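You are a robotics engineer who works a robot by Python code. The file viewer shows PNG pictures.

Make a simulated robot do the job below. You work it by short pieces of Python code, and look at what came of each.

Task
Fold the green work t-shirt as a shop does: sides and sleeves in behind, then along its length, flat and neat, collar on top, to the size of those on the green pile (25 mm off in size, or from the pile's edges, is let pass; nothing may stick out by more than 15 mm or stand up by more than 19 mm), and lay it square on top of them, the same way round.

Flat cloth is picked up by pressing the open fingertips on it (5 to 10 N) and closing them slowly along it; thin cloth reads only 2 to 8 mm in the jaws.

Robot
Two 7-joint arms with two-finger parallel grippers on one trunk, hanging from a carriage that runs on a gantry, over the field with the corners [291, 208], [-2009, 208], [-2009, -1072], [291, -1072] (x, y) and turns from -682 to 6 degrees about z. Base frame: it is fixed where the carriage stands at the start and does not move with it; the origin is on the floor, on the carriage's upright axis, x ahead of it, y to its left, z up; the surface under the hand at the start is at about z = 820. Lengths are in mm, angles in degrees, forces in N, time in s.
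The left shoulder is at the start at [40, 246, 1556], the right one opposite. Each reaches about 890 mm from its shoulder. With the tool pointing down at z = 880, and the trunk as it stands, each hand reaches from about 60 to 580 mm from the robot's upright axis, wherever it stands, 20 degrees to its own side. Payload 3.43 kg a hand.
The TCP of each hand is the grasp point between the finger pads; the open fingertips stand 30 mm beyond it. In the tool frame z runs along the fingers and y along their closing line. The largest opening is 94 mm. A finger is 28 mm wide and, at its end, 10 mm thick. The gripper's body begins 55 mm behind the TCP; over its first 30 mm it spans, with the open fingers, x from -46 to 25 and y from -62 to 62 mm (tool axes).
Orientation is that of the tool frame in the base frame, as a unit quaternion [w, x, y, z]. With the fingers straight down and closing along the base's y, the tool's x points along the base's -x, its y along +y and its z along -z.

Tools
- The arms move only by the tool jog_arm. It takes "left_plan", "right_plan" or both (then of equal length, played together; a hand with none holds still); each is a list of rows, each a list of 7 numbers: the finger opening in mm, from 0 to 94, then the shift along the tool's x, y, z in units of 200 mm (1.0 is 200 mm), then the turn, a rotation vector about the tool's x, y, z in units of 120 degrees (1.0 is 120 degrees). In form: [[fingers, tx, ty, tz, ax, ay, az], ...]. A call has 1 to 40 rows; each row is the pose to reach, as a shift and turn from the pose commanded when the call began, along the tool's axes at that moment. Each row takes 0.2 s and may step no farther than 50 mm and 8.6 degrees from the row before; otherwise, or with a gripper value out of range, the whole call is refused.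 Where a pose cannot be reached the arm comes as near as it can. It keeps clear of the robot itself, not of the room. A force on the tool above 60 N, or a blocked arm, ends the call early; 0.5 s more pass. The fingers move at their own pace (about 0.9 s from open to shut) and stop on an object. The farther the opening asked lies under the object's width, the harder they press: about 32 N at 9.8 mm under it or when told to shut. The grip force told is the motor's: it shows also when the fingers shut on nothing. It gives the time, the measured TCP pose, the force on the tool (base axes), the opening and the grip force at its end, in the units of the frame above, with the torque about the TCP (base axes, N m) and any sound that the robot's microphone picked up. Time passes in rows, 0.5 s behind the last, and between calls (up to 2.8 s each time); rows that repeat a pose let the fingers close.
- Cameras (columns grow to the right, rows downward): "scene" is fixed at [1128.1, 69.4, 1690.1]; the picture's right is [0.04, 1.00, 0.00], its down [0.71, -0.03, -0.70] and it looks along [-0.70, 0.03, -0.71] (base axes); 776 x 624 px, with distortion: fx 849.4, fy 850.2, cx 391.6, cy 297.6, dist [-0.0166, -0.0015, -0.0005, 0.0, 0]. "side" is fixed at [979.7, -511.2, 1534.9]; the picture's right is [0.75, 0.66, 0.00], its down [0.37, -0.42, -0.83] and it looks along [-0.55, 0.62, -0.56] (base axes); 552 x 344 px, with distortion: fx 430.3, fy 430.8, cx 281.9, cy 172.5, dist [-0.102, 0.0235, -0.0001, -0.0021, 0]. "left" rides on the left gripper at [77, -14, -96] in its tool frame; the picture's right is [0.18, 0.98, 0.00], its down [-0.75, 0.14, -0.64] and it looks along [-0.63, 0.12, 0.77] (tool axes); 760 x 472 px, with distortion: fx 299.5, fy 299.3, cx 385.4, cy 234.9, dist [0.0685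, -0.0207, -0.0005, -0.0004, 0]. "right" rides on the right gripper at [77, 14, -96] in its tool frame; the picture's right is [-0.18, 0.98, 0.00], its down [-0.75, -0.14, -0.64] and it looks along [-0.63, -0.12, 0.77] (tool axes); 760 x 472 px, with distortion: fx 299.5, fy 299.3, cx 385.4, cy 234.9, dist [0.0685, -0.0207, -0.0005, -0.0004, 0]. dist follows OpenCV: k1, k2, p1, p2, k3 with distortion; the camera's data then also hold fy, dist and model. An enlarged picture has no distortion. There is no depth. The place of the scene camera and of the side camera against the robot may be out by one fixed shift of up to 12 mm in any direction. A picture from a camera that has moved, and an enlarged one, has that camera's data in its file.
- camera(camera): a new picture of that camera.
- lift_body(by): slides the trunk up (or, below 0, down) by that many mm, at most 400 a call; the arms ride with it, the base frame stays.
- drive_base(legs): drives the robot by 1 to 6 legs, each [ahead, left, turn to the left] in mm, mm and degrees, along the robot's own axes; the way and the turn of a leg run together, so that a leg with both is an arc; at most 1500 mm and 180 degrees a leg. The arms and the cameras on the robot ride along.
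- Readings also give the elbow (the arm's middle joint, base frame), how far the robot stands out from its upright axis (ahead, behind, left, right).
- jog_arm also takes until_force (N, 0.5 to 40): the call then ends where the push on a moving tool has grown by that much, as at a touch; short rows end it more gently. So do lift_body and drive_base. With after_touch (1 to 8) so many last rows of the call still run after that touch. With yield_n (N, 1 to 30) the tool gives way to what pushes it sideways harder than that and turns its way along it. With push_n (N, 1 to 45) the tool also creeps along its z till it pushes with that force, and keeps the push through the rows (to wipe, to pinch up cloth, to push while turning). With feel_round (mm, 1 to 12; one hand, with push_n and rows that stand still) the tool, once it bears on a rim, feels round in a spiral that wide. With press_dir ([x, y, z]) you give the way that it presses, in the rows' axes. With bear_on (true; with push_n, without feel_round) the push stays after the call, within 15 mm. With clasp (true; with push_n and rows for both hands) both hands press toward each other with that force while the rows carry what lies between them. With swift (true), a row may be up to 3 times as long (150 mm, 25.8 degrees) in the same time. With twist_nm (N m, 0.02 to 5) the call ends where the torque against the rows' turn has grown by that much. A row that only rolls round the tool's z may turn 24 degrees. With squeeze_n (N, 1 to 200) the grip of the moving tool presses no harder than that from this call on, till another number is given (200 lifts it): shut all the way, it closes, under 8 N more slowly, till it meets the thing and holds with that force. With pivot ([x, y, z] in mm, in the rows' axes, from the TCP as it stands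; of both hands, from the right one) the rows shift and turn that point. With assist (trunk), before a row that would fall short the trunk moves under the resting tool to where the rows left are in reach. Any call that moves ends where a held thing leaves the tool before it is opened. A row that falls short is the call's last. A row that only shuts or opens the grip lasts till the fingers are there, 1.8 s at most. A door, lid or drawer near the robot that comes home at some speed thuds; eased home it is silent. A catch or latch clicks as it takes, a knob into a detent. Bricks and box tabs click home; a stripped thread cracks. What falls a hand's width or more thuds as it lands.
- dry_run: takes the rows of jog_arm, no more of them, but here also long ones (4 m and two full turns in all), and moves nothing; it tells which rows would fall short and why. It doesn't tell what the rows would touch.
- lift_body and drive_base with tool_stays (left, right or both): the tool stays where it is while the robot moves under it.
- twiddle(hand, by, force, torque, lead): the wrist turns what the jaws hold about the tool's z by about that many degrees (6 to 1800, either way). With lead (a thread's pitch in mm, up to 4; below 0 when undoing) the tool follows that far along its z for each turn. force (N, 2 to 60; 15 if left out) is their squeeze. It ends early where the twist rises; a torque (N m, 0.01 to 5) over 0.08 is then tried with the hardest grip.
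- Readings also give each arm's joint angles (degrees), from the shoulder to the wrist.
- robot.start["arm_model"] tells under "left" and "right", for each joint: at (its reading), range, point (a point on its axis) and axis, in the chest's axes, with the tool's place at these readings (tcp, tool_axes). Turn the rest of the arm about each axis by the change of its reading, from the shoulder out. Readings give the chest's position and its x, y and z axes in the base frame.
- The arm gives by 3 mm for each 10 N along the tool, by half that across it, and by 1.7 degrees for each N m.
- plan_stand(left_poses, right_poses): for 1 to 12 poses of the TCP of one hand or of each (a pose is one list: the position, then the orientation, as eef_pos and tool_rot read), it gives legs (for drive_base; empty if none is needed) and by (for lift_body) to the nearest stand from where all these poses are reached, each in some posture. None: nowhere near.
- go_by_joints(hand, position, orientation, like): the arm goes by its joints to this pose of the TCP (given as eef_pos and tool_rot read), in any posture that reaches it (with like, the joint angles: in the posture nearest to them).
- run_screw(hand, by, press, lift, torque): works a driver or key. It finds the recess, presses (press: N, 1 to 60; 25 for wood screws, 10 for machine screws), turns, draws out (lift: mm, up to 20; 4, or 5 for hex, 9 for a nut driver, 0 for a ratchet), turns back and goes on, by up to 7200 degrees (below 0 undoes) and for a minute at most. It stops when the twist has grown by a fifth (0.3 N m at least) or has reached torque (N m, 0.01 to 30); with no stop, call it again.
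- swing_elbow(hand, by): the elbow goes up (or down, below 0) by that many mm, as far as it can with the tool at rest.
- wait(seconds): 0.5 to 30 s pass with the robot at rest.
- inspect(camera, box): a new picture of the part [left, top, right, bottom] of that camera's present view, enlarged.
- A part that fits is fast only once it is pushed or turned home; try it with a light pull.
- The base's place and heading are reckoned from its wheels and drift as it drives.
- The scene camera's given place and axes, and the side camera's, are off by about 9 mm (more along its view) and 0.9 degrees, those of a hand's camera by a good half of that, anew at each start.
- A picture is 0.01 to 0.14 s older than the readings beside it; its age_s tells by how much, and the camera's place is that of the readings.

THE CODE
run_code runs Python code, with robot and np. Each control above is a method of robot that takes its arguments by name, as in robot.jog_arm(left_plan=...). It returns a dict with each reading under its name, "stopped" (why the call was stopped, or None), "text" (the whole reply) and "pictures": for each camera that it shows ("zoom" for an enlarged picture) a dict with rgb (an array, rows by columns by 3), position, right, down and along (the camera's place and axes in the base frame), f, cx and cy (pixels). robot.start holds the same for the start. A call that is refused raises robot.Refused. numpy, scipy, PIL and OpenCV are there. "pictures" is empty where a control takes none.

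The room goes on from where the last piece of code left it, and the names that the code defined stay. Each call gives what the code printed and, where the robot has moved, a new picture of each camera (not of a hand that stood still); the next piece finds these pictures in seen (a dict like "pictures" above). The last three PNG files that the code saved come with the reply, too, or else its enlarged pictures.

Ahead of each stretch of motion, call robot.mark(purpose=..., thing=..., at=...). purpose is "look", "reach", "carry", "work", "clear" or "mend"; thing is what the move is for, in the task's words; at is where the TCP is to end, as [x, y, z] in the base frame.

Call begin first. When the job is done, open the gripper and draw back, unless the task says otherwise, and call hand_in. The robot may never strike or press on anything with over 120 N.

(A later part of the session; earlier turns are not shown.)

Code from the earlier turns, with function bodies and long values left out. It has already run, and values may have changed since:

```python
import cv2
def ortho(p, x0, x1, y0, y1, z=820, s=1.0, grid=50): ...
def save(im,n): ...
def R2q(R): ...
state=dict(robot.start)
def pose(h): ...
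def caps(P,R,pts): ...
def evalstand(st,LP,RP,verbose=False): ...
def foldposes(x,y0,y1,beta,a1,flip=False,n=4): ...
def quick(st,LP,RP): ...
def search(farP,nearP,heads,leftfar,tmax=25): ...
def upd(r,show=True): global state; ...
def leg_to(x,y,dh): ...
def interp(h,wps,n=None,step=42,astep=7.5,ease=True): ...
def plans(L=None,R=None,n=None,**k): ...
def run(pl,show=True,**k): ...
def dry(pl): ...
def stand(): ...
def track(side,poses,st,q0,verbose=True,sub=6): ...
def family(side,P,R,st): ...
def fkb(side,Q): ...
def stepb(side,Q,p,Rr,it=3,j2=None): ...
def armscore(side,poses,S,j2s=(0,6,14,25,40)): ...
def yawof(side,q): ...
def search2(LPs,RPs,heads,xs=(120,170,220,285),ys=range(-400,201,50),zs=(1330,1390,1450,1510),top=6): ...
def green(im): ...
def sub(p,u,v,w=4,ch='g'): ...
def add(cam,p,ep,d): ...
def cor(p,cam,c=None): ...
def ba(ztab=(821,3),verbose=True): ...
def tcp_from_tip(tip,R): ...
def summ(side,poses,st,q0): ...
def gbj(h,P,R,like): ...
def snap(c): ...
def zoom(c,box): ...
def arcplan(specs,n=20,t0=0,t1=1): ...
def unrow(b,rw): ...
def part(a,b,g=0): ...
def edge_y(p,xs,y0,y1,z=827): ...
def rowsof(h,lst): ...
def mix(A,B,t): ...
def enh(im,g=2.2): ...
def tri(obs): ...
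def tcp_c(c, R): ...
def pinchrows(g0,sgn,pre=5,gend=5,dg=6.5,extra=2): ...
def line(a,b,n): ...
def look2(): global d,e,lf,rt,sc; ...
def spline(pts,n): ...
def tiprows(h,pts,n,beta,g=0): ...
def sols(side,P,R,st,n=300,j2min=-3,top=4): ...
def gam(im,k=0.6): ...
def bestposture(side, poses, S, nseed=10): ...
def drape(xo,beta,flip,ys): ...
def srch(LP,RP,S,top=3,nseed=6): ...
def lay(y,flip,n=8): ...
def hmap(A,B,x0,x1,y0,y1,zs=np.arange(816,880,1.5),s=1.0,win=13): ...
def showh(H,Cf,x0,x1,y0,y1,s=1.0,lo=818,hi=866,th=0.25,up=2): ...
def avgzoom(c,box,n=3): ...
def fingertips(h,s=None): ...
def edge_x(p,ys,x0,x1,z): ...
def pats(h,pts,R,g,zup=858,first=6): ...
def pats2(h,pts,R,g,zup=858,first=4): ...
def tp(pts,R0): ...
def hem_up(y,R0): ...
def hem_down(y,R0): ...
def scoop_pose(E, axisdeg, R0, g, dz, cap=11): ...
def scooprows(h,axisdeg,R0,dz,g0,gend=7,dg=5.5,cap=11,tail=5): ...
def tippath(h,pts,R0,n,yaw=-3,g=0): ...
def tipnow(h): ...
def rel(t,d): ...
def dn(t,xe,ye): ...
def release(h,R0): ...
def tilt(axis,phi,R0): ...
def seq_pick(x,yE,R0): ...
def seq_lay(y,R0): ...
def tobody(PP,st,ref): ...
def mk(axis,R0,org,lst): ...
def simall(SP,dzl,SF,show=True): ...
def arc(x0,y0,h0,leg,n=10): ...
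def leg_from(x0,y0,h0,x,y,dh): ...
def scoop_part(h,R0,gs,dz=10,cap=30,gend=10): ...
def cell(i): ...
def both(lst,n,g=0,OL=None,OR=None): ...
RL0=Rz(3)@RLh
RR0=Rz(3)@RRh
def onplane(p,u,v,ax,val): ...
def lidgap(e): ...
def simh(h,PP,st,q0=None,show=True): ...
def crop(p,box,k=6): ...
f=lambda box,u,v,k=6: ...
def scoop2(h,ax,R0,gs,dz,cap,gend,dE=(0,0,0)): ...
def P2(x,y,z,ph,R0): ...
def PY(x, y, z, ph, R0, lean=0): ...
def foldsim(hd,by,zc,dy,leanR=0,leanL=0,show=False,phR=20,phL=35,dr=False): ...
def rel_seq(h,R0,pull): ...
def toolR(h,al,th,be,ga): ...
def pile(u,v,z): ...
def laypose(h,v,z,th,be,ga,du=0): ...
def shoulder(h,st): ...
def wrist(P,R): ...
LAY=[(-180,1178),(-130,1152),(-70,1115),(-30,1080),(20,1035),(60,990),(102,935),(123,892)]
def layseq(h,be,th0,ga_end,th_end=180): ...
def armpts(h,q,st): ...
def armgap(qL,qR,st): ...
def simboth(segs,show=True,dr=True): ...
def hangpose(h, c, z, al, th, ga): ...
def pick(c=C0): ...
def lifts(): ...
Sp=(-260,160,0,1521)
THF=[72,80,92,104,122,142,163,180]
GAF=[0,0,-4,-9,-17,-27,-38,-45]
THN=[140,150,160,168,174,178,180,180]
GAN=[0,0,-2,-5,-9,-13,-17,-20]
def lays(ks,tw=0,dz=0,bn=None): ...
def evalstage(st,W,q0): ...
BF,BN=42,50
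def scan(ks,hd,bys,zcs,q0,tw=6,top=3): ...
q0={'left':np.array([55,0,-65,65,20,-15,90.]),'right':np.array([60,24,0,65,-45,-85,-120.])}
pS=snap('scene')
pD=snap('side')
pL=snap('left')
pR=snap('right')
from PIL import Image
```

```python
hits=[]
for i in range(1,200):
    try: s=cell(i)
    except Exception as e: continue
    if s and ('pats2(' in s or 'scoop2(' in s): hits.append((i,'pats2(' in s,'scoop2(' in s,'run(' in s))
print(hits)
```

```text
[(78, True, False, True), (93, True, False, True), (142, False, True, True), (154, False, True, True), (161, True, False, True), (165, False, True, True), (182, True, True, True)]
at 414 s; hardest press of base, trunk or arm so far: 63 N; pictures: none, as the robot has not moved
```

```python
Zs=avgzoom('scene',[305,240,575,475],4);Zd=avgzoom('side',[200,145,375,270],4)
H,Cf=hmap(Zs,Zd,200,590,-10,320,s=1.2,win=11);save(showh(H,Cf,200,590,-10,320,s=1.2,up=2),'h.png')
save(gam(Zd['rgb']),'a.png');save(gam(Zs['rgb']),'b.png')
```

```text
at 414 s; hardest press of base, trunk or arm so far: 63 N; pictures: h.png, a.png, b.png
```

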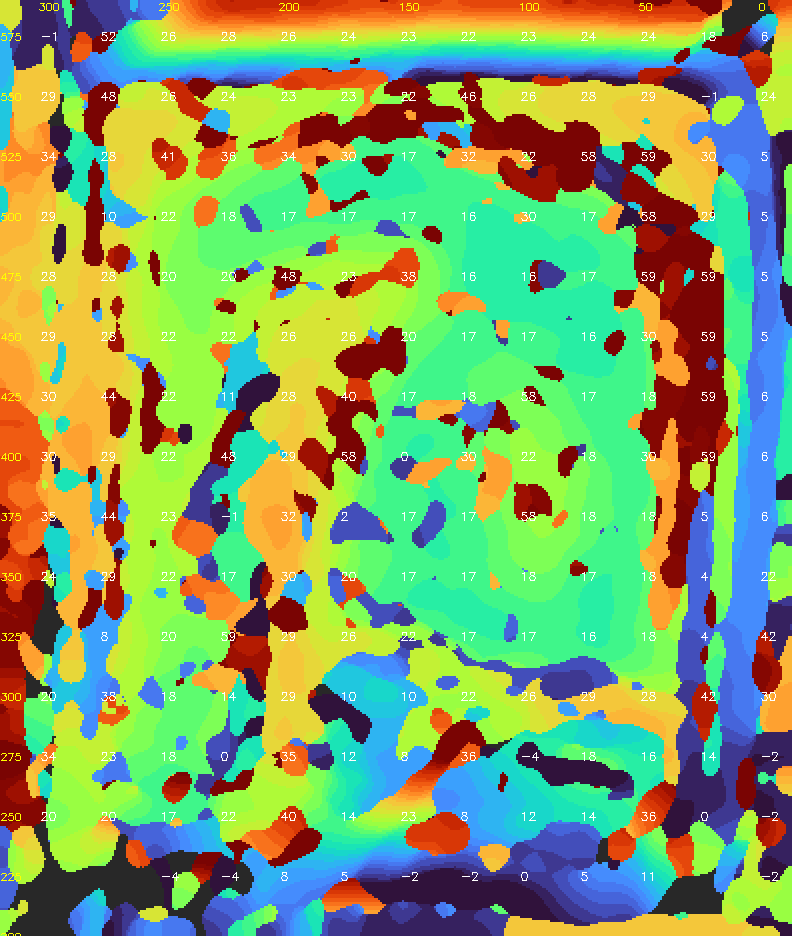

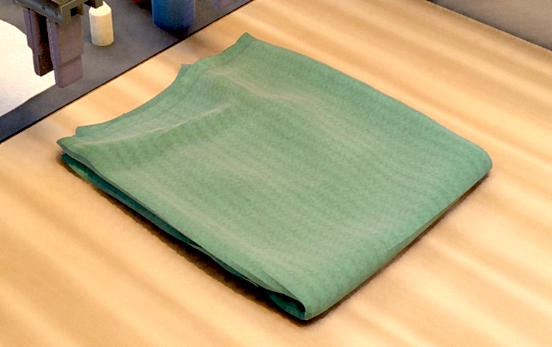

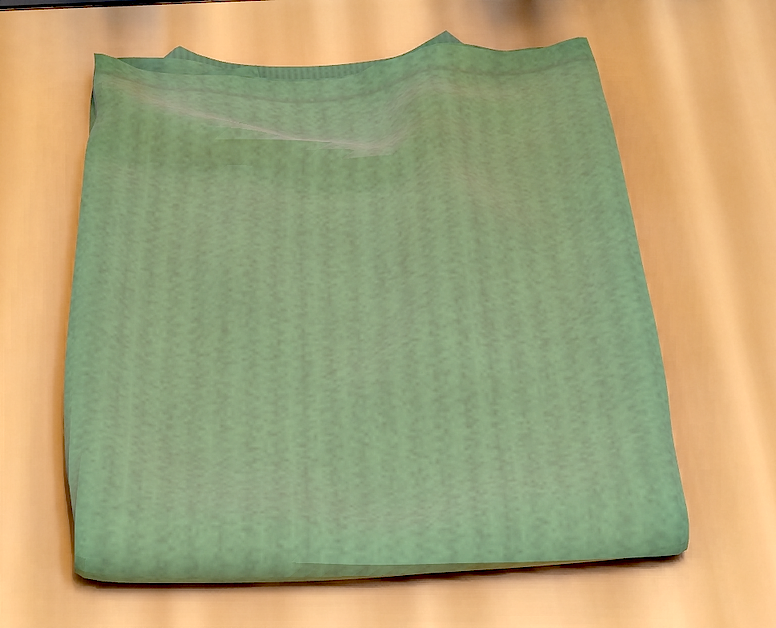

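```python
print(state['left_elbow'],state['right_elbow'],state['left_joint angles'],state['right_joint angles'])
s0=stand();Sq=(10,130,2.6,1521)
e=np.array(state['left_elbow'])
for f in np.linspace(0,1,6):
    ee=e+np.array([Sq[0]-s0[0],Sq[1]-s0[1],0])*f;print(ee.round(),round(lidgap(ee)))
PLp=[(305,204,834,0,0),(358,206,834,0,0),(412,203,834,0,0),(463,188,834,0,0),(546,190,832,0,0),(546,232,832,0,0),(545,272,834,0,0),(497,279,833,0,1),(445,282,833,0,1),(392,283,833,0,1),(340,283,833,0,1),(288,282,833,0,1)]
PRp=[(546,150,831,0,0),(546,110,831,0,0),(546,70,832,0,0),(545,30,834,0,0),(497,25,833,0,-1),(445,24,833,0,-1),(392,26,833,0,-1),(340,30,833,0,-1),(288,40,833,0,0),(290,75,832,0,0),(295,108,832,0,0),(300,138,832,0,0)]
W={'left':[(tcp_c(p[:3],RL0),RL0) for p in PLp],'right':[(tcp_c(p[:3],RR0),RR0) for p in PRp]}
Q=simboth([(Sq,W)],dr=False)
```

```text
[-113.0, 344.0, 1191.0] [-71.0, -133.0, 1197.0] [8.8, 0.8, -13.3, 74.6, -19.6, -82.8, -60.0] [12.8, 0.4, -24.9, 70.9, -36.4, -80.5, -27.3]
[-113.  344. 1191.] 116
[ -66.  351. 1191.] 118
[ -19.  358. 1191.] 138
[  27.  365. 1191.] 168
[  74.  372. 1191.] 205
[ 121.  379. 1191.] 246
0 [ -6   7 -36  83  -7 -74 -49] [ 41 -18 -19  10   0 -51 -61] err [ 0 15] gap 86 elL [  28  400 1182] lid 156 ymax 400 elRz 1298
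1 [  0   3 -32  75 -10 -74 -51] [ 41 -15 -17  10   0 -52 -65] err [0 6] gap 73 elL [  68  380 1182] lid 194 ymax 383 elRz 1295
2 [  8  -1 -29  65 -11 -73 -53] [ 46 -11 -24   3 -14 -48 -52] err [0 0] gap 77 elL [ 116  360 1190] lid 245 ymax 378 elRz 1311
3 [ 18  -6 -28  51 -11 -69 -54] [ 48  -6 -44   3 -36 -38 -27] err [0 0] gap 68 elL [ 172  335 1211] lid 310 ymax 378 elRz 1314
4 [ 41 -16 -17  10   0 -52 -70] [ 50 -10 -98   3 -54  -2  18] err [ 9 10] gap 55 elL [ 279  289 1297] lid 449 ymax 378 elRz 1305
5 [ 41 -13 -14  10   0 -53 -74] [ 48 -11 -99   3 -58  -2  20] err [ 2 27] gap 88 elL [ 283  308 1295] lid 447 ymax 378 elRz 1298
6 [ 47  -8 -27   3 -21 -47 -53] [  45  -13 -102    3  -61   -3   23] err [ 0 42] gap 115 elL [ 303  329 1312] lid 468 ymax 378 elRz 1289
7 [ 50 -10 -98   3 -53  -2  12] [  42  -15 -105    3  -64   -3   27] err [ 6 55] gap 92 elL [ 292  301 1307] lid 462 ymax 378 elRz 1280
8 [ 48 -10 -99   3 -57  -2  13] [  39  -19 -111    3  -65   -3   34] err [24 65] gap 61 elL [ 284  298 1299] lid 453 ymax 378 elRz 1272
9 [  46  -11 -100    3  -60   -3   15] [  39  -22 -111    3  -64   -6   36] err [40 59] gap 25 elL [ 274  293 1291] lid 442 ymax 378 elRz 1277
10 [  43  -12 -102    3  -63   -3   18] [  45   12 -107   76  -52  -36   61] err [54  0] gap 83 elL [ 261  286 1281] lid 429 ymax 378 elRz 1276
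11 [  40  -14 -105    3  -66   -3   21] [  45    7 -106   71  -53  -35   61] err [67  0] gap 29 elL [ 245  276 1270] lid 414 ymax 378 elRz 1273
at 414 s; hardest press of base, trunk or arm so far: 63 N; pictures: none, as the robot has not moved
```

```python
for Sq in [(70,110,2.6,1521),(90,100,2.6,1521)]:
    print(Sq);Q=simboth([(Sq,W)],dr=False)
```

```text
(70, 110, 2.6, 1521)
0 [-13  13 -39  92  -5 -73 -47] [ 33 -14 -36  25 -17 -58 -36] err [0 0] gap 95 elL [  42  413 1190] lid 171 ymax 413 elRz 1263
1 [ -8   9 -34  86  -9 -74 -49] [ 28  -7 -34  37 -22 -62 -34] err [0 0] gap 74 elL [  75  390 1183] lid 199 ymax 390 elRz 1238
2 [ -1   4 -30  78 -11 -74 -52] [ 25  -2 -32  45 -26 -64 -33] err [0 0] gap 77 elL [ 117  368 1181] lid 241 ymax 368 elRz 1224
3 [  7   0 -29  67 -11 -73 -53] [ 22   2 -28  50 -30 -66 -33] err [0 0] gap 68 elL [ 166  345 1188] lid 294 ymax 358 elRz 1216
4 [ 22  -6 -26  45 -12 -67 -56] [ 13   6 -29  63 -32 -69 -30] err [0 0] gap 62 elL [ 253  318 1220] lid 390 ymax 358 elRz 1197
5 [ 20  -2 -22  49 -15 -68 -57] [  5   9 -30  73 -32 -71 -27] err [0 0] gap 121 elL [ 242  340 1213] lid 373 ymax 358 elRz 1187
6 [ 18   1 -18  53 -18 -69 -59] [ -1  12 -34  82 -30 -72 -24] err [0 0] gap 180 elL [ 232  360 1208] lid 358 ymax 361 elRz 1185
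7 [  9   4 -18  65 -19 -72 -57] [ -6  16 -39  88 -26 -71 -22] err [0 0] gap 184 elL [ 179  373 1191] lid 301 ymax 373 elRz 1189
8 [  0   6 -18  76 -20 -73 -56] [ -9  20 -47  93 -20 -71 -19] err [0 0] gap 178 elL [ 127  385 1183] lid 247 ymax 385 elRz 1195
9 [ -8   9 -19  85 -19 -73 -54] [ -6  16 -51  89 -17 -72 -18] err [0 0] gap 122 elL [  78  398 1184] lid 201 ymax 398 elRz 1188
10 [-15  12 -22  91 -17 -72 -52] [ -3  12 -54  85 -15 -73 -18] err [0 0] gap 71 elL [  35  416 1192] lid 166 ymax 416 elRz 1184
11 [-22  17 -26  97 -13 -70 -50] [ -1   8 -56  81 -14 -74 -18] err [0 0] gap 35 elL [   0  437 1205] lid 147 ymax 437 elRz 1182
(90, 100, 2.6, 1521)
0 [-16  15 -39  94  -4 -72 -47] [ 29 -12 -38  32 -19 -61 -32] err [0 0] gap 95 elL [  47  416 1195] lid 178 ymax 416 elRz 1247
1 [-11  11 -34  89  -9 -73 -49] [ 25  -6 -36  42 -23 -64 -31] err [0 0] gap 74 elL [  77  391 1186] lid 202 ymax 391 elRz 1228
2 [ -5   6 -30  82 -11 -74 -51] [ 22  -1 -33  49 -27 -66 -31] err [0 0] gap 77 elL [ 117  369 1181] lid 241 ymax 369 elRz 1216
3 [  3   2 -29  72 -11 -74 -53] [ 19   3 -30  55 -31 -67 -31] err [0 0] gap 68 elL [ 165  346 1184] lid 291 ymax 351 elRz 1209
4 [ 17  -3 -25  53 -12 -69 -56] [ 11   6 -31  66 -32 -70 -28] err [0 0] gap 62 elL [ 247  320 1207] lid 380 ymax 348 elRz 1193
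5 [ 15   0 -21  56 -16 -70 -57] [  3   9 -33  76 -31 -71 -25] err [0 0] gap 121 elL [ 237  340 1202] lid 365 ymax 349 elRz 1186
6 [ 14   2 -17  59 -19 -71 -59] [ -3  13 -37  84 -29 -72 -22] err [0 0] gap 180 elL [ 227  358 1199] lid 352 ymax 358 elRz 1186
7 [  5   5 -16  70 -20 -73 -58] [ -7  17 -43  89 -24 -71 -19] err [0 0] gap 184 elL [ 176  369 1186] lid 298 ymax 369 elRz 1190
8 [ -4   7 -17  80 -20 -73 -56] [ -9  21 -52  93 -17 -71 -17] err [0 0] gap 178 elL [ 125  381 1182] lid 247 ymax 381 elRz 1196
9 [-12  10 -18  88 -19 -73 -54] [ -6  17 -55  90 -15 -72 -16] err [0 0] gap 122 elL [  78  395 1187] lid 203 ymax 395 elRz 1189
10 [-19  14 -21  94 -16 -71 -53] [ -3  12 -58  86 -14 -73 -16] err [0 0] gap 71 elL [  37  413 1197] lid 170 ymax 413 elRz 1184
11 [-25  18 -25  99 -12 -68 -51] [ -1   8 -60  82 -12 -74 -15] err [0 0] gap 35 elL [   3  436 1213] lid 155 ymax 436 elRz 1182
at 414 s; hardest press of base, trunk or arm so far: 63 N; pictures: none, as the robot has not moved
```

```python
PLp=[(546,190,832,0,0),(546,232,832,0,0),(545,272,834,0,0),(497,279,833,0,1),(463,188,834,0,0),(412,203,834,0,0),(358,206,834,0,0),(305,204,834,0,0),(443,282,833,0,1),(391,283,833,0,1),(339,283,833,0,1),(287,282,833,0,1)]
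PRp=[(545,30,834,0,0),(546,70,832,0,0),(546,108,831,0,0),(546,146,831,0,0),(497,25,833,0,-1),(445,24,833,0,-1),(392,26,833,0,-1),(340,30,833,0,-1),(288,40,833,0,0),(290,72,832,0,0),(295,102,832,0,0),(300,130,832,0,0)]
robot.mark(purpose='reach',thing='green work t-shirt: its folds',at=[519,264,925])
r=upd(robot.drive_base(legs=[leg_to(70,100,0.01)]));print(state['left_elbow'])
assert not r['stopped']
def mkp(a,b,first):
    pl=dict(left_plan=pats2('left',PLp[a:b],RL0,20,zup=864,first=first),right_plan=pats2('right',PRp[a:b],RR0,20,zup=864,first=first))
    for k in pl:print(len(pl[k]),(np.linalg.norm(np.diff(np.array([[0]*7]+pl[k])[:,1:4],axis=0),axis=1)*200).max())
    return pl
pl=mkp(0,4,4)
if dry(pl):
    robot.mark(purpose='work',thing='green work t-shirt: press the folds flat',at=[497,279,890])
    r=run(pl)
Zs=avgzoom('scene',[305,240,575,475],3);Zd=avgzoom('side',[200,145,375,270],3);save(gam(Zd['rgb']),'a.png')
```

```text
t 416.3 stopped None base [64.4, 98.3, 2.5] chest [65.1, 98.8, 1521.1]
left [516.2, 260.6, 924.9] [-0.004, 0.708, 0.706, 0.001] F [-0.3, -3.7, 0.7] open 20.0 grip 0.0 q [8.8, 0.8, -13.3, 74.6, -19.6, -82.8, -60.0]
right [503.4, 55.9, 925.7] [0.001, -0.706, 0.708, -0.001] F [-0.6, -1.6, 0.2] open 20.2 grip 0.2 q [12.8, 0.4, -25.0, 70.8, -36.3, -80.4, -27.3]
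[177.0, 347.0, 1191.0]
23 38.857689071791164
23 32.07241805664175
dry: every row is in reach
t 422.1 stopped None base [64.9, 98.3, 2.5] chest [65.4, 98.7, 1521.5]
left [496.5, 279.3, 892.0] [0.002, 0.708, 0.706, 0.001] F [0.6, -1.5, 2.0] open 20.0 grip 0.1 q [6.6, 3.4, -13.3, 72.4, -21.8, -76.9, -58.4]
right [543.8, 146.3, 892.0] [0.0, -0.706, 0.708, 0.001] F [-0.7, -1.3, -0.2] open 20.2 grip 0.0 q [31.7, -11.0, -37.5, 34.8, -26.3, -64.1, -26.1]
["left joints allow a turn about the tool's z of: [240.0, -120.0]", "right joints allow a turn about the tool's z of: [40.0, -180.0]", 'hardest press of base, trunk or arm so far: 63 N', 'stops so far: 5']
at 422 s; hardest press of base, trunk or arm so far: 63 N; pictures: scene, right, left, side, a.png
```

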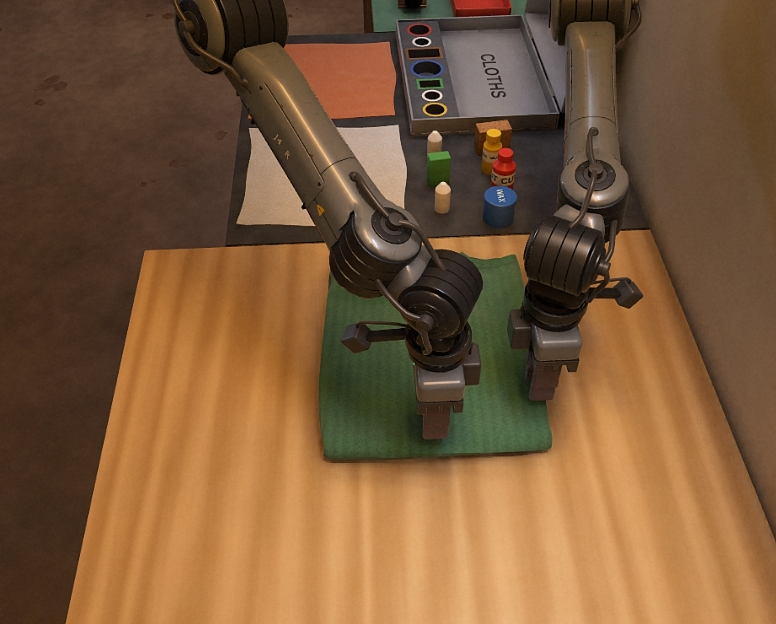

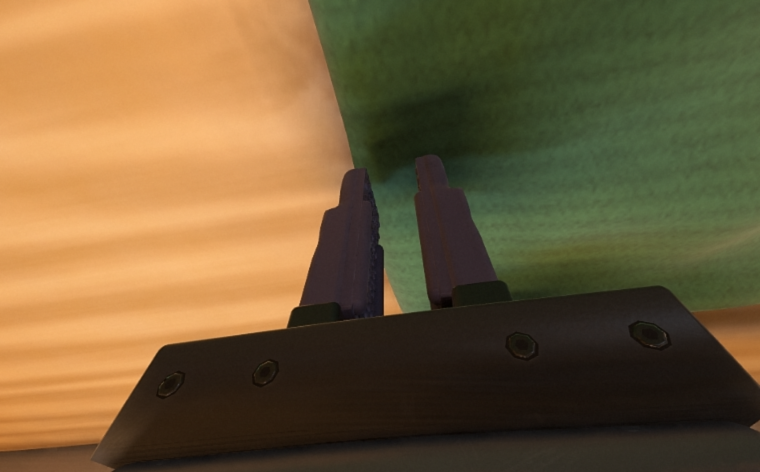

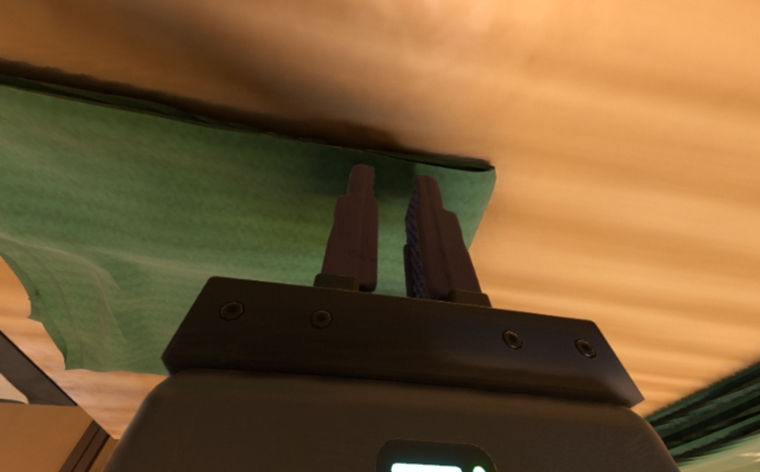

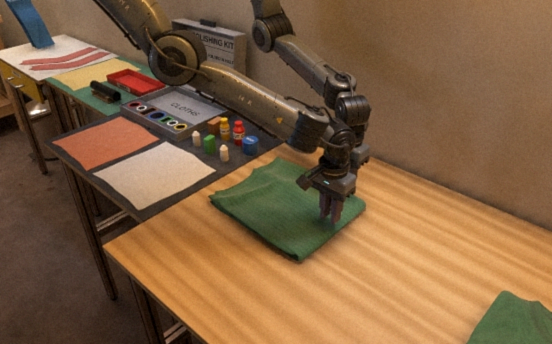

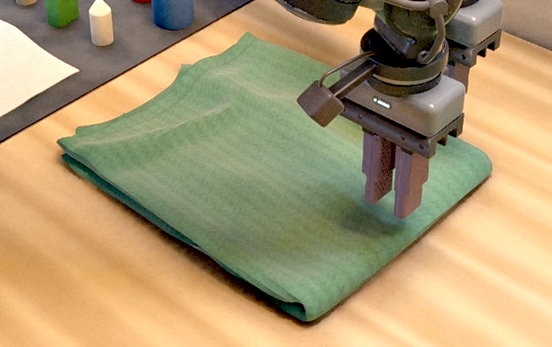

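```python
Zs=avgzoom('scene',[305,400,420,475],5);Zd=avgzoom('side',[265,215,335,270],5)
H,Cf=hmap(Zs,Zd,470,580,0,110,s=2.5,win=8);save(showh(H,Cf,470,580,0,110,s=2.5,up=2),'h.png')
save(gam(Zd['rgb']),'a.png');save(gam(zoom('left',[380,110,540,230])['rgb']),'b.png')
```

```text
at 422 s; hardest press of base, trunk or arm so far: 63 N; pictures: h.png, a.png, b.png
```

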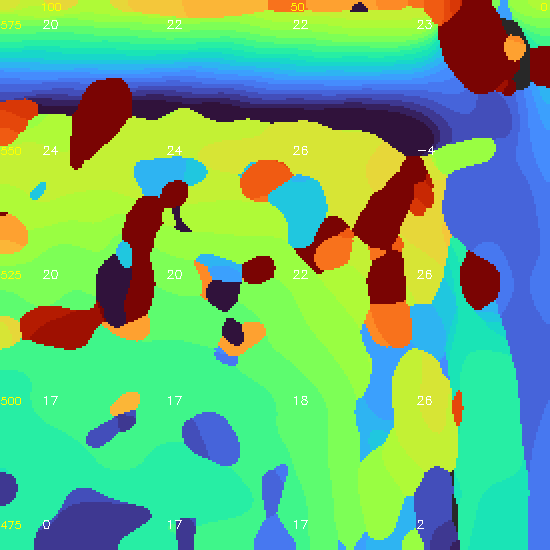

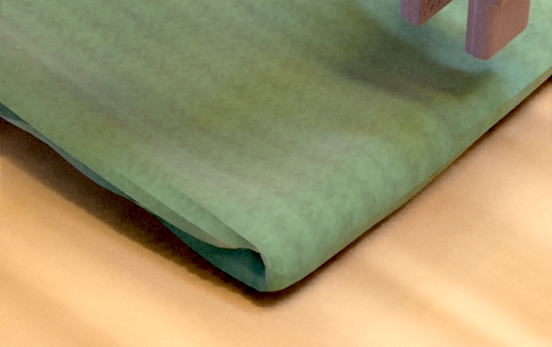

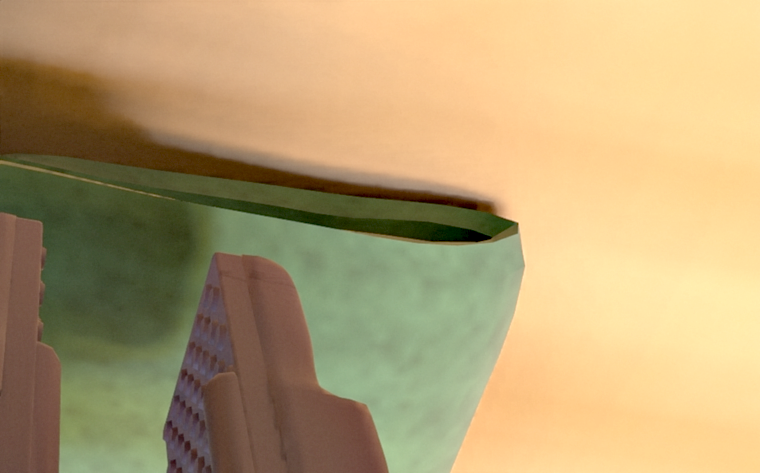

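```python
PLp=[(p[0],p[1],p[2]-1,p[3],p[4]) for p in PLp];PRp=[(p[0],p[1],p[2]-1,p[3],p[4]) for p in PRp]
robot.mark(purpose='work',thing='green work t-shirt: press the folds flat',at=[305,204,890])
pl=mkp(4,8,4)
assert dry(pl);r=run(pl,False);assert not r['stopped']
robot.mark(purpose='work',thing='green work t-shirt: press the folds flat',at=[287,282,890])
pl=mkp(8,12,5)
assert dry(pl);r=run(pl);print(state['left_elbow'])
Zs=avgzoom('scene',[305,240,575,475],3);Zd=avgzoom('side',[200,145,375,270],3);save(gam(Zd['rgb']),'a.png')
H,Cf=hmap(Zs,Zd,200,590,-10,320,s=1.2,win=11);save(showh(H,Cf,200,590,-10,320,s=1.2,up=2),'h.png')
```

```text
23 43.312815655415406
23 42.514938551055174
dry: every row is in reach
["left joints allow a turn about the tool's z of: [260.0, -140.0]", "right joints allow a turn about the tool's z of: [200.0, -260.0]", 'hardest press of base, trunk or arm so far: 63 N', 'stops so far: 5']
24 41.67877157498769
24 31.591137997862635
dry: every row is in reach
t 432.6 stopped None base [64.5, 98.0, 2.2] chest [65.6, 98.8, 1521.3]
left [287.6, 284.0, 892.1] [0.002, 0.708, 0.706, 0.001] F [-0.2, -2.3, 0.8] open 20.0 grip 0.1 q [-24.6, 15.9, -19.8, 103.0, -19.1, -73.3, -49.4]
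right [300.6, 130.2, 891.6] [0.002, 0.707, -0.707, -0.001] F [-0.3, -0.7, -1.0] open 20.2 grip 0.0 q [1.5, 8.6, -54.9, 85.1, -30.2, -77.5, -2.9]
["left joints allow a turn about the tool's z of: [240.0, -130.0]", "right joints allow a turn about the tool's z of: [180.0, -270.0]", 'hardest press of base, trunk or arm so far: 63 N', 'stops so far: 5']
[-18.1, 425.0, 1210.0]
at 433 s; hardest press of base, trunk or arm so far: 63 N; pictures: scene, right, left, side, a.png, h.png
```

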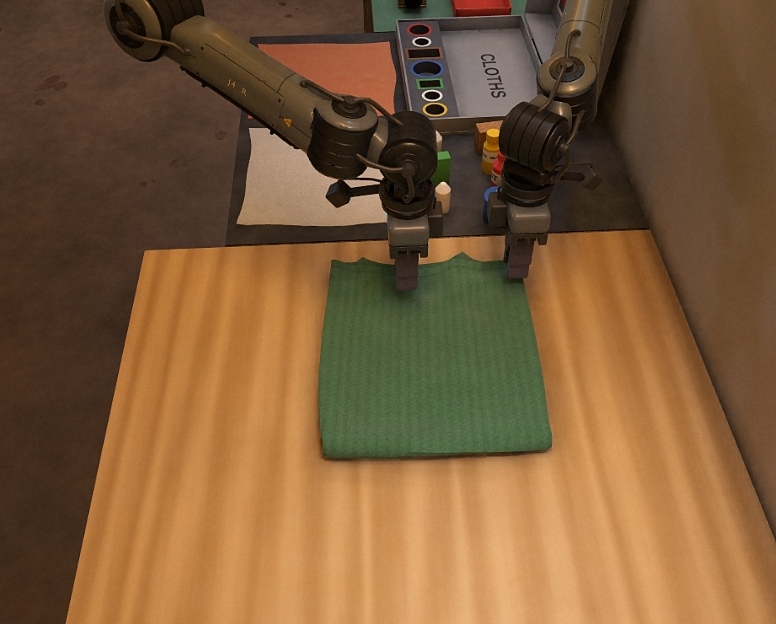

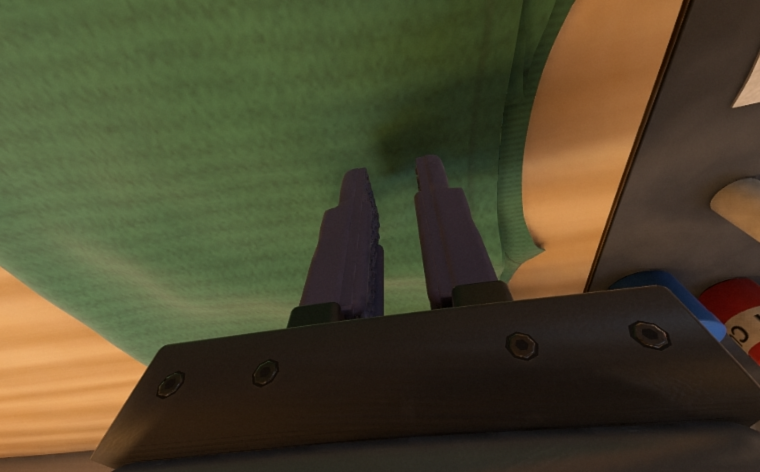

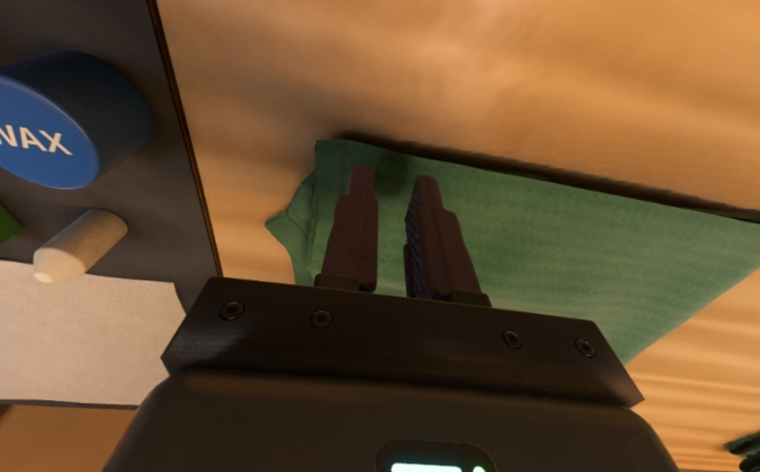

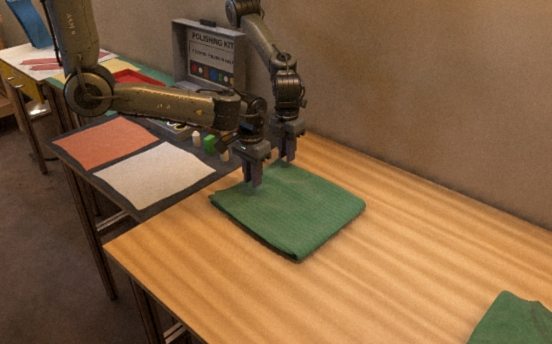

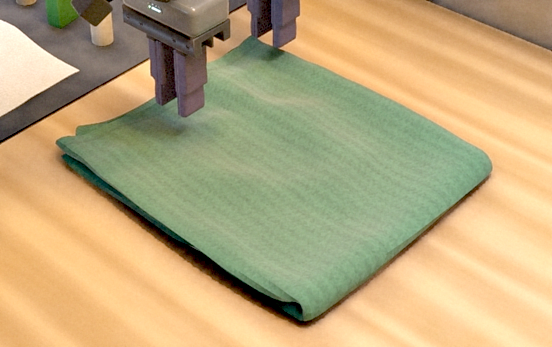

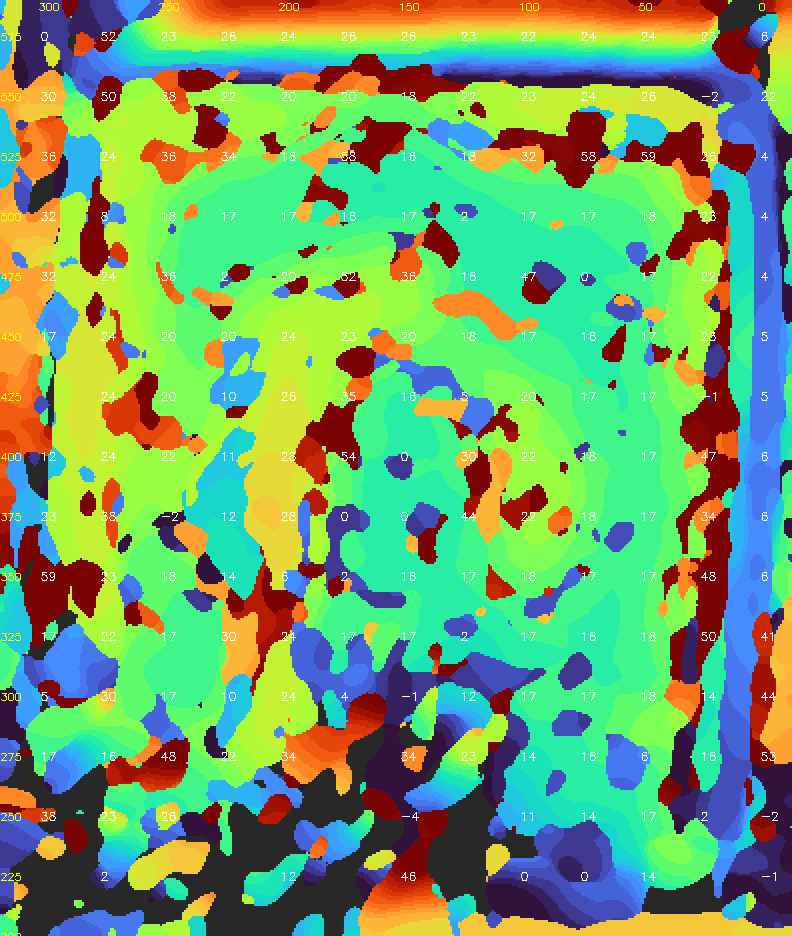

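```python
pL=snap('left');pR=snap('right');pS=snap('scene')
zR=avgzoom('right',[380,0,660,310],2);zL=avgzoom('left',[230,100,450,300],2)
save(gam(zR['rgb']),'a.png');save(gam(zL['rgb']),'b.png')
o1=ortho(pR,190,340,0,320,z=830,s=3,grid=25);o2=ortho(pL,190,340,0,320,z=830,s=3,grid=25);o3=ortho(avgzoom('scene',[305,230,575,330]),190,340,0,320,z=830,s=3,grid=25)
save(gam(np.vstack([o1,o2,o3])),'c.png')
```

```text
at 433 s; hardest press of base, trunk or arm so far: 63 N; pictures: a.png, b.png, c.png
```

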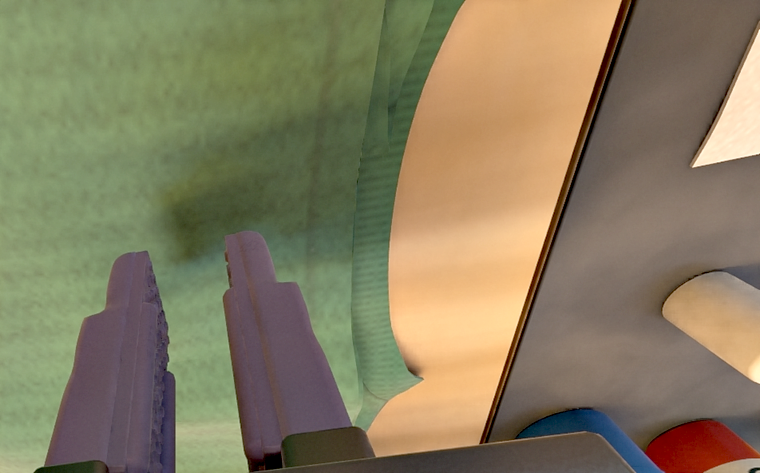

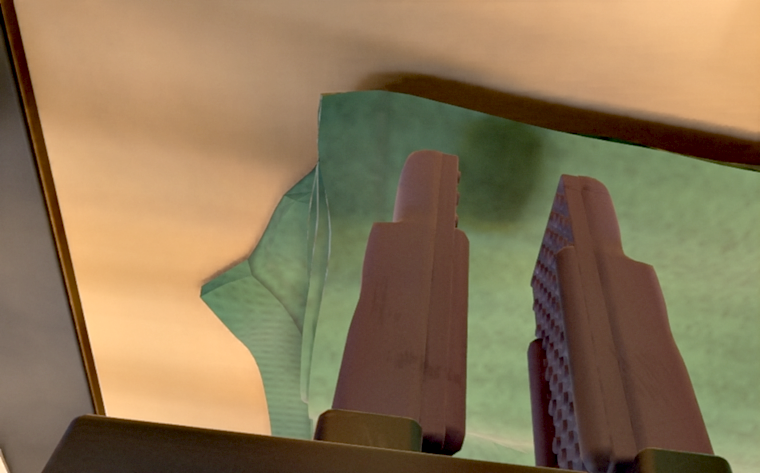

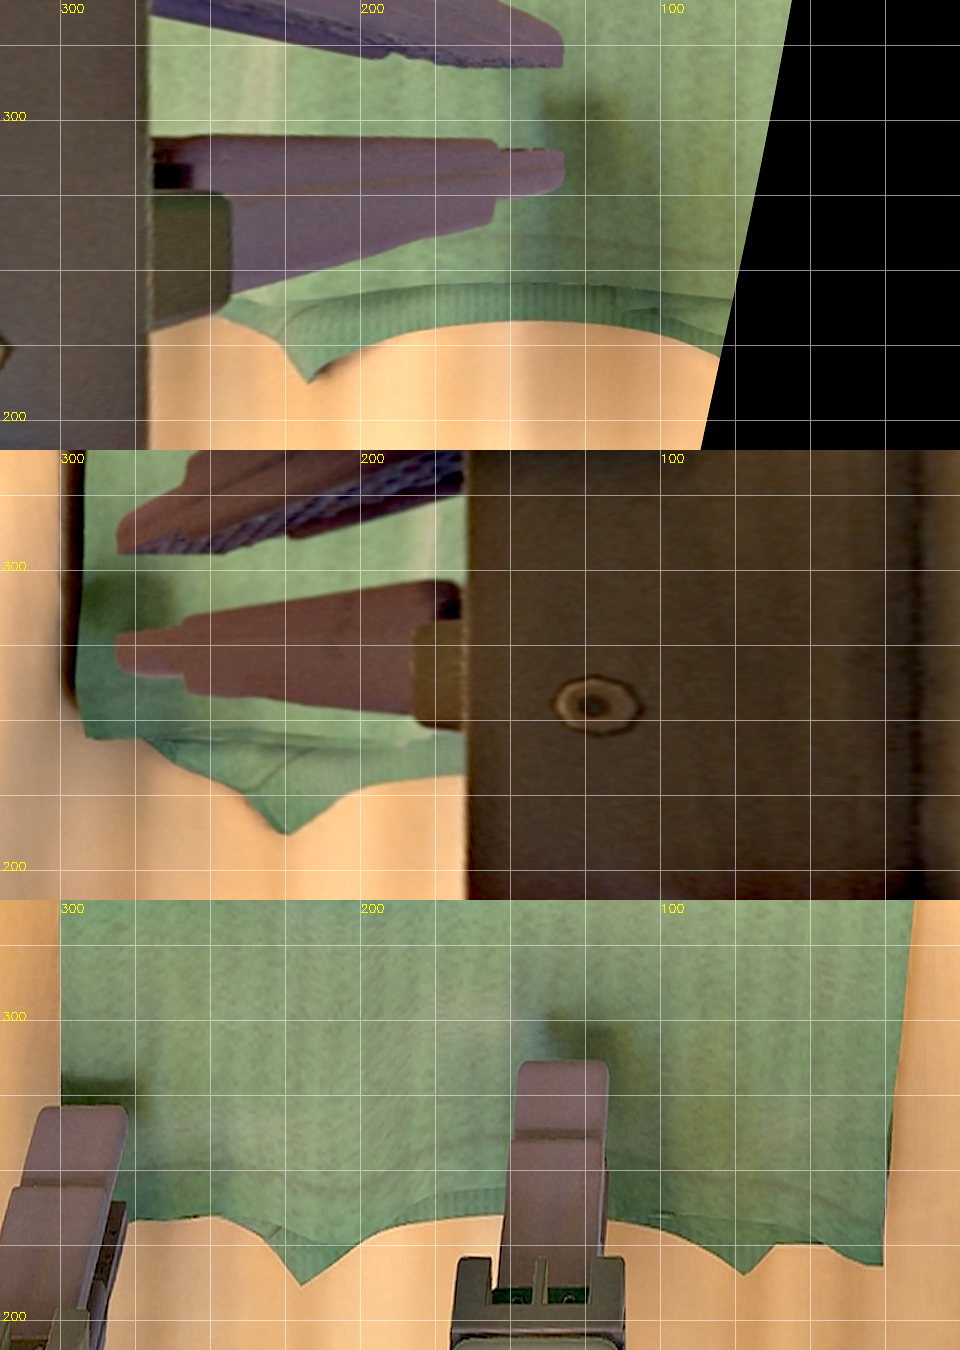

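```python
EF=np.array([270.,95,830]);EN=np.array([262.,262,830]);C0=((EF+EN)/2)[:2]
s0=stand();now={h:[pose(h)] for h in('left','right')}
segs=[(tuple(np.array(s0)*(1-f)+np.array(Sp)*f),now) for f in np.linspace(0.2,1,5)]
segs+=[(Sp,pick(C0)),(Sp,lifts())]
Q=simboth(segs,dr=False)
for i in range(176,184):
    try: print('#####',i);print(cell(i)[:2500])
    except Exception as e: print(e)
```

```text
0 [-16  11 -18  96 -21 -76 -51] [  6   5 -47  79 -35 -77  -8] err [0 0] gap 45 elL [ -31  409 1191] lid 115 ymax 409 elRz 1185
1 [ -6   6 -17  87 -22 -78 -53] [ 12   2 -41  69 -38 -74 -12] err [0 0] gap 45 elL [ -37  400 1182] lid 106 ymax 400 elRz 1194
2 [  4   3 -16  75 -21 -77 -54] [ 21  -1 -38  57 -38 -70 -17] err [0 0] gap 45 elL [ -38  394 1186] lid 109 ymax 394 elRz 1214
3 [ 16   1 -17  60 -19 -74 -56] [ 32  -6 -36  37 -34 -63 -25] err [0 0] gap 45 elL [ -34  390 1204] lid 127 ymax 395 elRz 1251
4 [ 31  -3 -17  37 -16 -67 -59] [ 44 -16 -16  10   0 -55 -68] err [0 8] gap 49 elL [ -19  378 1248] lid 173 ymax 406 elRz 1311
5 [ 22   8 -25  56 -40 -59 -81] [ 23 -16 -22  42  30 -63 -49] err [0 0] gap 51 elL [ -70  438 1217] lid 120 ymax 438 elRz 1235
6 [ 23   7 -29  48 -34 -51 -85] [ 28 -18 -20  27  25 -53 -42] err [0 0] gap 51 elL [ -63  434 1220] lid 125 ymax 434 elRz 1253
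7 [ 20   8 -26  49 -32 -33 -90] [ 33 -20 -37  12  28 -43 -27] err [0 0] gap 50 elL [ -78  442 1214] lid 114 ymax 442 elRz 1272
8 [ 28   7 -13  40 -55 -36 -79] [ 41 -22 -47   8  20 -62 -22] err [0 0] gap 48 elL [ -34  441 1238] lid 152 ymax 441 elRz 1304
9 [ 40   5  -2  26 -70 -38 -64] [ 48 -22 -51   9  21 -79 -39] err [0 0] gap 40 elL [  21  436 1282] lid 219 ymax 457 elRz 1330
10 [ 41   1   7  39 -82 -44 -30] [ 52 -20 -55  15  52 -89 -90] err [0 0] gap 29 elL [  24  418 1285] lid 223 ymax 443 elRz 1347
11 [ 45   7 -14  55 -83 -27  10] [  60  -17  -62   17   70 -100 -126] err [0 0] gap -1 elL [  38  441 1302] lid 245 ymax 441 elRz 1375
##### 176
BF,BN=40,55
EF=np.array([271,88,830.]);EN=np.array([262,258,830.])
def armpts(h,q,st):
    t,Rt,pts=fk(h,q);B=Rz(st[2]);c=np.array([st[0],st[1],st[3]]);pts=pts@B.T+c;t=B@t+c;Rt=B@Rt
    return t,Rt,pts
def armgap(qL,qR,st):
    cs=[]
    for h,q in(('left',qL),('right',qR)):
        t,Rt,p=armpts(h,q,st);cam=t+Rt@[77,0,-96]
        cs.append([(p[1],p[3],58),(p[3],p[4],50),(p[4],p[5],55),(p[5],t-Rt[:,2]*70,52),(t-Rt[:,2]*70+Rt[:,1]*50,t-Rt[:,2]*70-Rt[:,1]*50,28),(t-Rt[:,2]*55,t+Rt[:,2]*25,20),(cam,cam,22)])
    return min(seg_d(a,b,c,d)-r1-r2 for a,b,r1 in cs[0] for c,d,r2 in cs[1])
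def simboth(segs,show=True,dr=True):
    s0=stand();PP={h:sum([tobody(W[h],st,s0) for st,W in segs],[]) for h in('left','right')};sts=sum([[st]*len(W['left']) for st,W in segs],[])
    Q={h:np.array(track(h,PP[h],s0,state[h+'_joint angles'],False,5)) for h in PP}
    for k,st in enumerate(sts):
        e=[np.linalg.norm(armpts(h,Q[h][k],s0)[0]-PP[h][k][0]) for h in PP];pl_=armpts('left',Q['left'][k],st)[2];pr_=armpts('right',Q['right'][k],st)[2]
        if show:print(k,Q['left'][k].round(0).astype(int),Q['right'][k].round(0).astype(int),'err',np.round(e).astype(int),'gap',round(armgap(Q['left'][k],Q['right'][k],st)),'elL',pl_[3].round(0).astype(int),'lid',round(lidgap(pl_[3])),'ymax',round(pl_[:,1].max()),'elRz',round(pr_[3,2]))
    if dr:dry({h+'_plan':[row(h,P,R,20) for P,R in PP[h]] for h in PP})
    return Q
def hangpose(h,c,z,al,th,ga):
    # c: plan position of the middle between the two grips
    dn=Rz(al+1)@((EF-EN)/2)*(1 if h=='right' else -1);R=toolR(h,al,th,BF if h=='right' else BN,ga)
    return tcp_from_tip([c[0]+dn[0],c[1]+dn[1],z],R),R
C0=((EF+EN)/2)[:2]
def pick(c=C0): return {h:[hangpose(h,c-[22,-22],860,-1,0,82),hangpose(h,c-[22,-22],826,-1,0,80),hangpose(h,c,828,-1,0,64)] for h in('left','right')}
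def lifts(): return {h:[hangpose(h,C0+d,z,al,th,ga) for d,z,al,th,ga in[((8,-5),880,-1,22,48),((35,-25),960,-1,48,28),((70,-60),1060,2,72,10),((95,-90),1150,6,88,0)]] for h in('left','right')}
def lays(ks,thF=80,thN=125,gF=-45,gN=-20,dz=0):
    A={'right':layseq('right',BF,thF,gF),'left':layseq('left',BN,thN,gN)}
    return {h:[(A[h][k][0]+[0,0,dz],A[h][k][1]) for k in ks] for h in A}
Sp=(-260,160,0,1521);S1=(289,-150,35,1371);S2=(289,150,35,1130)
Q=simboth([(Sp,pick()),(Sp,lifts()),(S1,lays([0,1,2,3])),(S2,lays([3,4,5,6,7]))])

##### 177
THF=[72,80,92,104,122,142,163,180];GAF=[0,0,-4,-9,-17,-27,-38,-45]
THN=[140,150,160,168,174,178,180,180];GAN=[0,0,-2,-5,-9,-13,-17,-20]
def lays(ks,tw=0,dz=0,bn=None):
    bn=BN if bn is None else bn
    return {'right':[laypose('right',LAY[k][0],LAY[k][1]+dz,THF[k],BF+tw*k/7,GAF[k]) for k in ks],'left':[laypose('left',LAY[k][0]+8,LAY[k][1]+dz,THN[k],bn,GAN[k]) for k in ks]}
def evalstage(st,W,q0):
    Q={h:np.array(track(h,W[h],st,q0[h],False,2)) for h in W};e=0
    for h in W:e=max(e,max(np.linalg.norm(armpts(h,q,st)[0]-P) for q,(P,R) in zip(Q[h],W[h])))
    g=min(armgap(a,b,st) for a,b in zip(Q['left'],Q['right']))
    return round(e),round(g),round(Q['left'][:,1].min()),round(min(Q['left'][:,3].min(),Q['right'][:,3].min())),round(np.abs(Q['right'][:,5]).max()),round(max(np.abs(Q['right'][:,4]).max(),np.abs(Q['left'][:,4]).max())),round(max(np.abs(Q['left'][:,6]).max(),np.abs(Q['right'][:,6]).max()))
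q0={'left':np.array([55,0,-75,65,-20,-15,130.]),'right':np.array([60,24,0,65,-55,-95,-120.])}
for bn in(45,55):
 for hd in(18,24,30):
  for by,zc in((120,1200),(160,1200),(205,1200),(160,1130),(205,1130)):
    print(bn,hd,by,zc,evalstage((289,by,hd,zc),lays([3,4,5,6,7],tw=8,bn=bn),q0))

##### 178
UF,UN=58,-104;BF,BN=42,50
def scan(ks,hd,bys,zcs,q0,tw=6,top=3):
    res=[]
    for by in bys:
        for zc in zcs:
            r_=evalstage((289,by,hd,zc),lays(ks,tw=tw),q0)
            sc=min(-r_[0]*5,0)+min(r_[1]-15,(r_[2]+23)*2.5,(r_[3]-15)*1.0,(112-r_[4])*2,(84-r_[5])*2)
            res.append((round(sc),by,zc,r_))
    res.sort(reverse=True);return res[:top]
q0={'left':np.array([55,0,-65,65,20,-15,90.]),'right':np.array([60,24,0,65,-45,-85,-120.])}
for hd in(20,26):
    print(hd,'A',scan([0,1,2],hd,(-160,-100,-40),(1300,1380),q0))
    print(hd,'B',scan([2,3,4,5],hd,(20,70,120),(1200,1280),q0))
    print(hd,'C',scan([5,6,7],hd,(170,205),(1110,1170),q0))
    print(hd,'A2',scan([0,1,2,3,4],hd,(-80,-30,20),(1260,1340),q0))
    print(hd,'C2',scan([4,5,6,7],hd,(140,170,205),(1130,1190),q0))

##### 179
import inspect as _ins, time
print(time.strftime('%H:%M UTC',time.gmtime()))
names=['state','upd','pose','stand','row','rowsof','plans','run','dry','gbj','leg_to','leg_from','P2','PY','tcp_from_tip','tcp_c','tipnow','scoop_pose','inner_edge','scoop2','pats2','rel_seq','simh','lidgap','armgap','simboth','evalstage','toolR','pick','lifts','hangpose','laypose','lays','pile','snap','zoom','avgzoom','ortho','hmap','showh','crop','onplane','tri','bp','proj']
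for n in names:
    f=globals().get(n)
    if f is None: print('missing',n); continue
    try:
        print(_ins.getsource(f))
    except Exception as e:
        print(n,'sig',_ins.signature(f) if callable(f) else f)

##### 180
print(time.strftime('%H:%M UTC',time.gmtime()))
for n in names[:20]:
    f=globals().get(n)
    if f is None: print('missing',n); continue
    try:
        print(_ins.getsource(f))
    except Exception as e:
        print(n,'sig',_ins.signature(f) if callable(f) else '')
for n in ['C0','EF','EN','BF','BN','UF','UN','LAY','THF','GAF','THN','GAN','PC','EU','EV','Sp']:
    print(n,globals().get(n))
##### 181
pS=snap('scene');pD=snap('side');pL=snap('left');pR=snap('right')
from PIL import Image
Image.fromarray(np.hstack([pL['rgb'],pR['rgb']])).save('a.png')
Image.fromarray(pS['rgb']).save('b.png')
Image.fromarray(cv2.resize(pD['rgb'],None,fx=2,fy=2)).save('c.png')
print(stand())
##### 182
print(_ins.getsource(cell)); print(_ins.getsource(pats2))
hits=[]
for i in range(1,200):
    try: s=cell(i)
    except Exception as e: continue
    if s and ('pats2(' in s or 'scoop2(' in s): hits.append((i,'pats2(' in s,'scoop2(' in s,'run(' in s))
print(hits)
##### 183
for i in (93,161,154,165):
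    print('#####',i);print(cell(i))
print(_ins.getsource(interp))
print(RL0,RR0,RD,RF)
at 433 s; hardest press of base, trunk or arm so far: 63 N; pictures: none, as the robot has not moved
```

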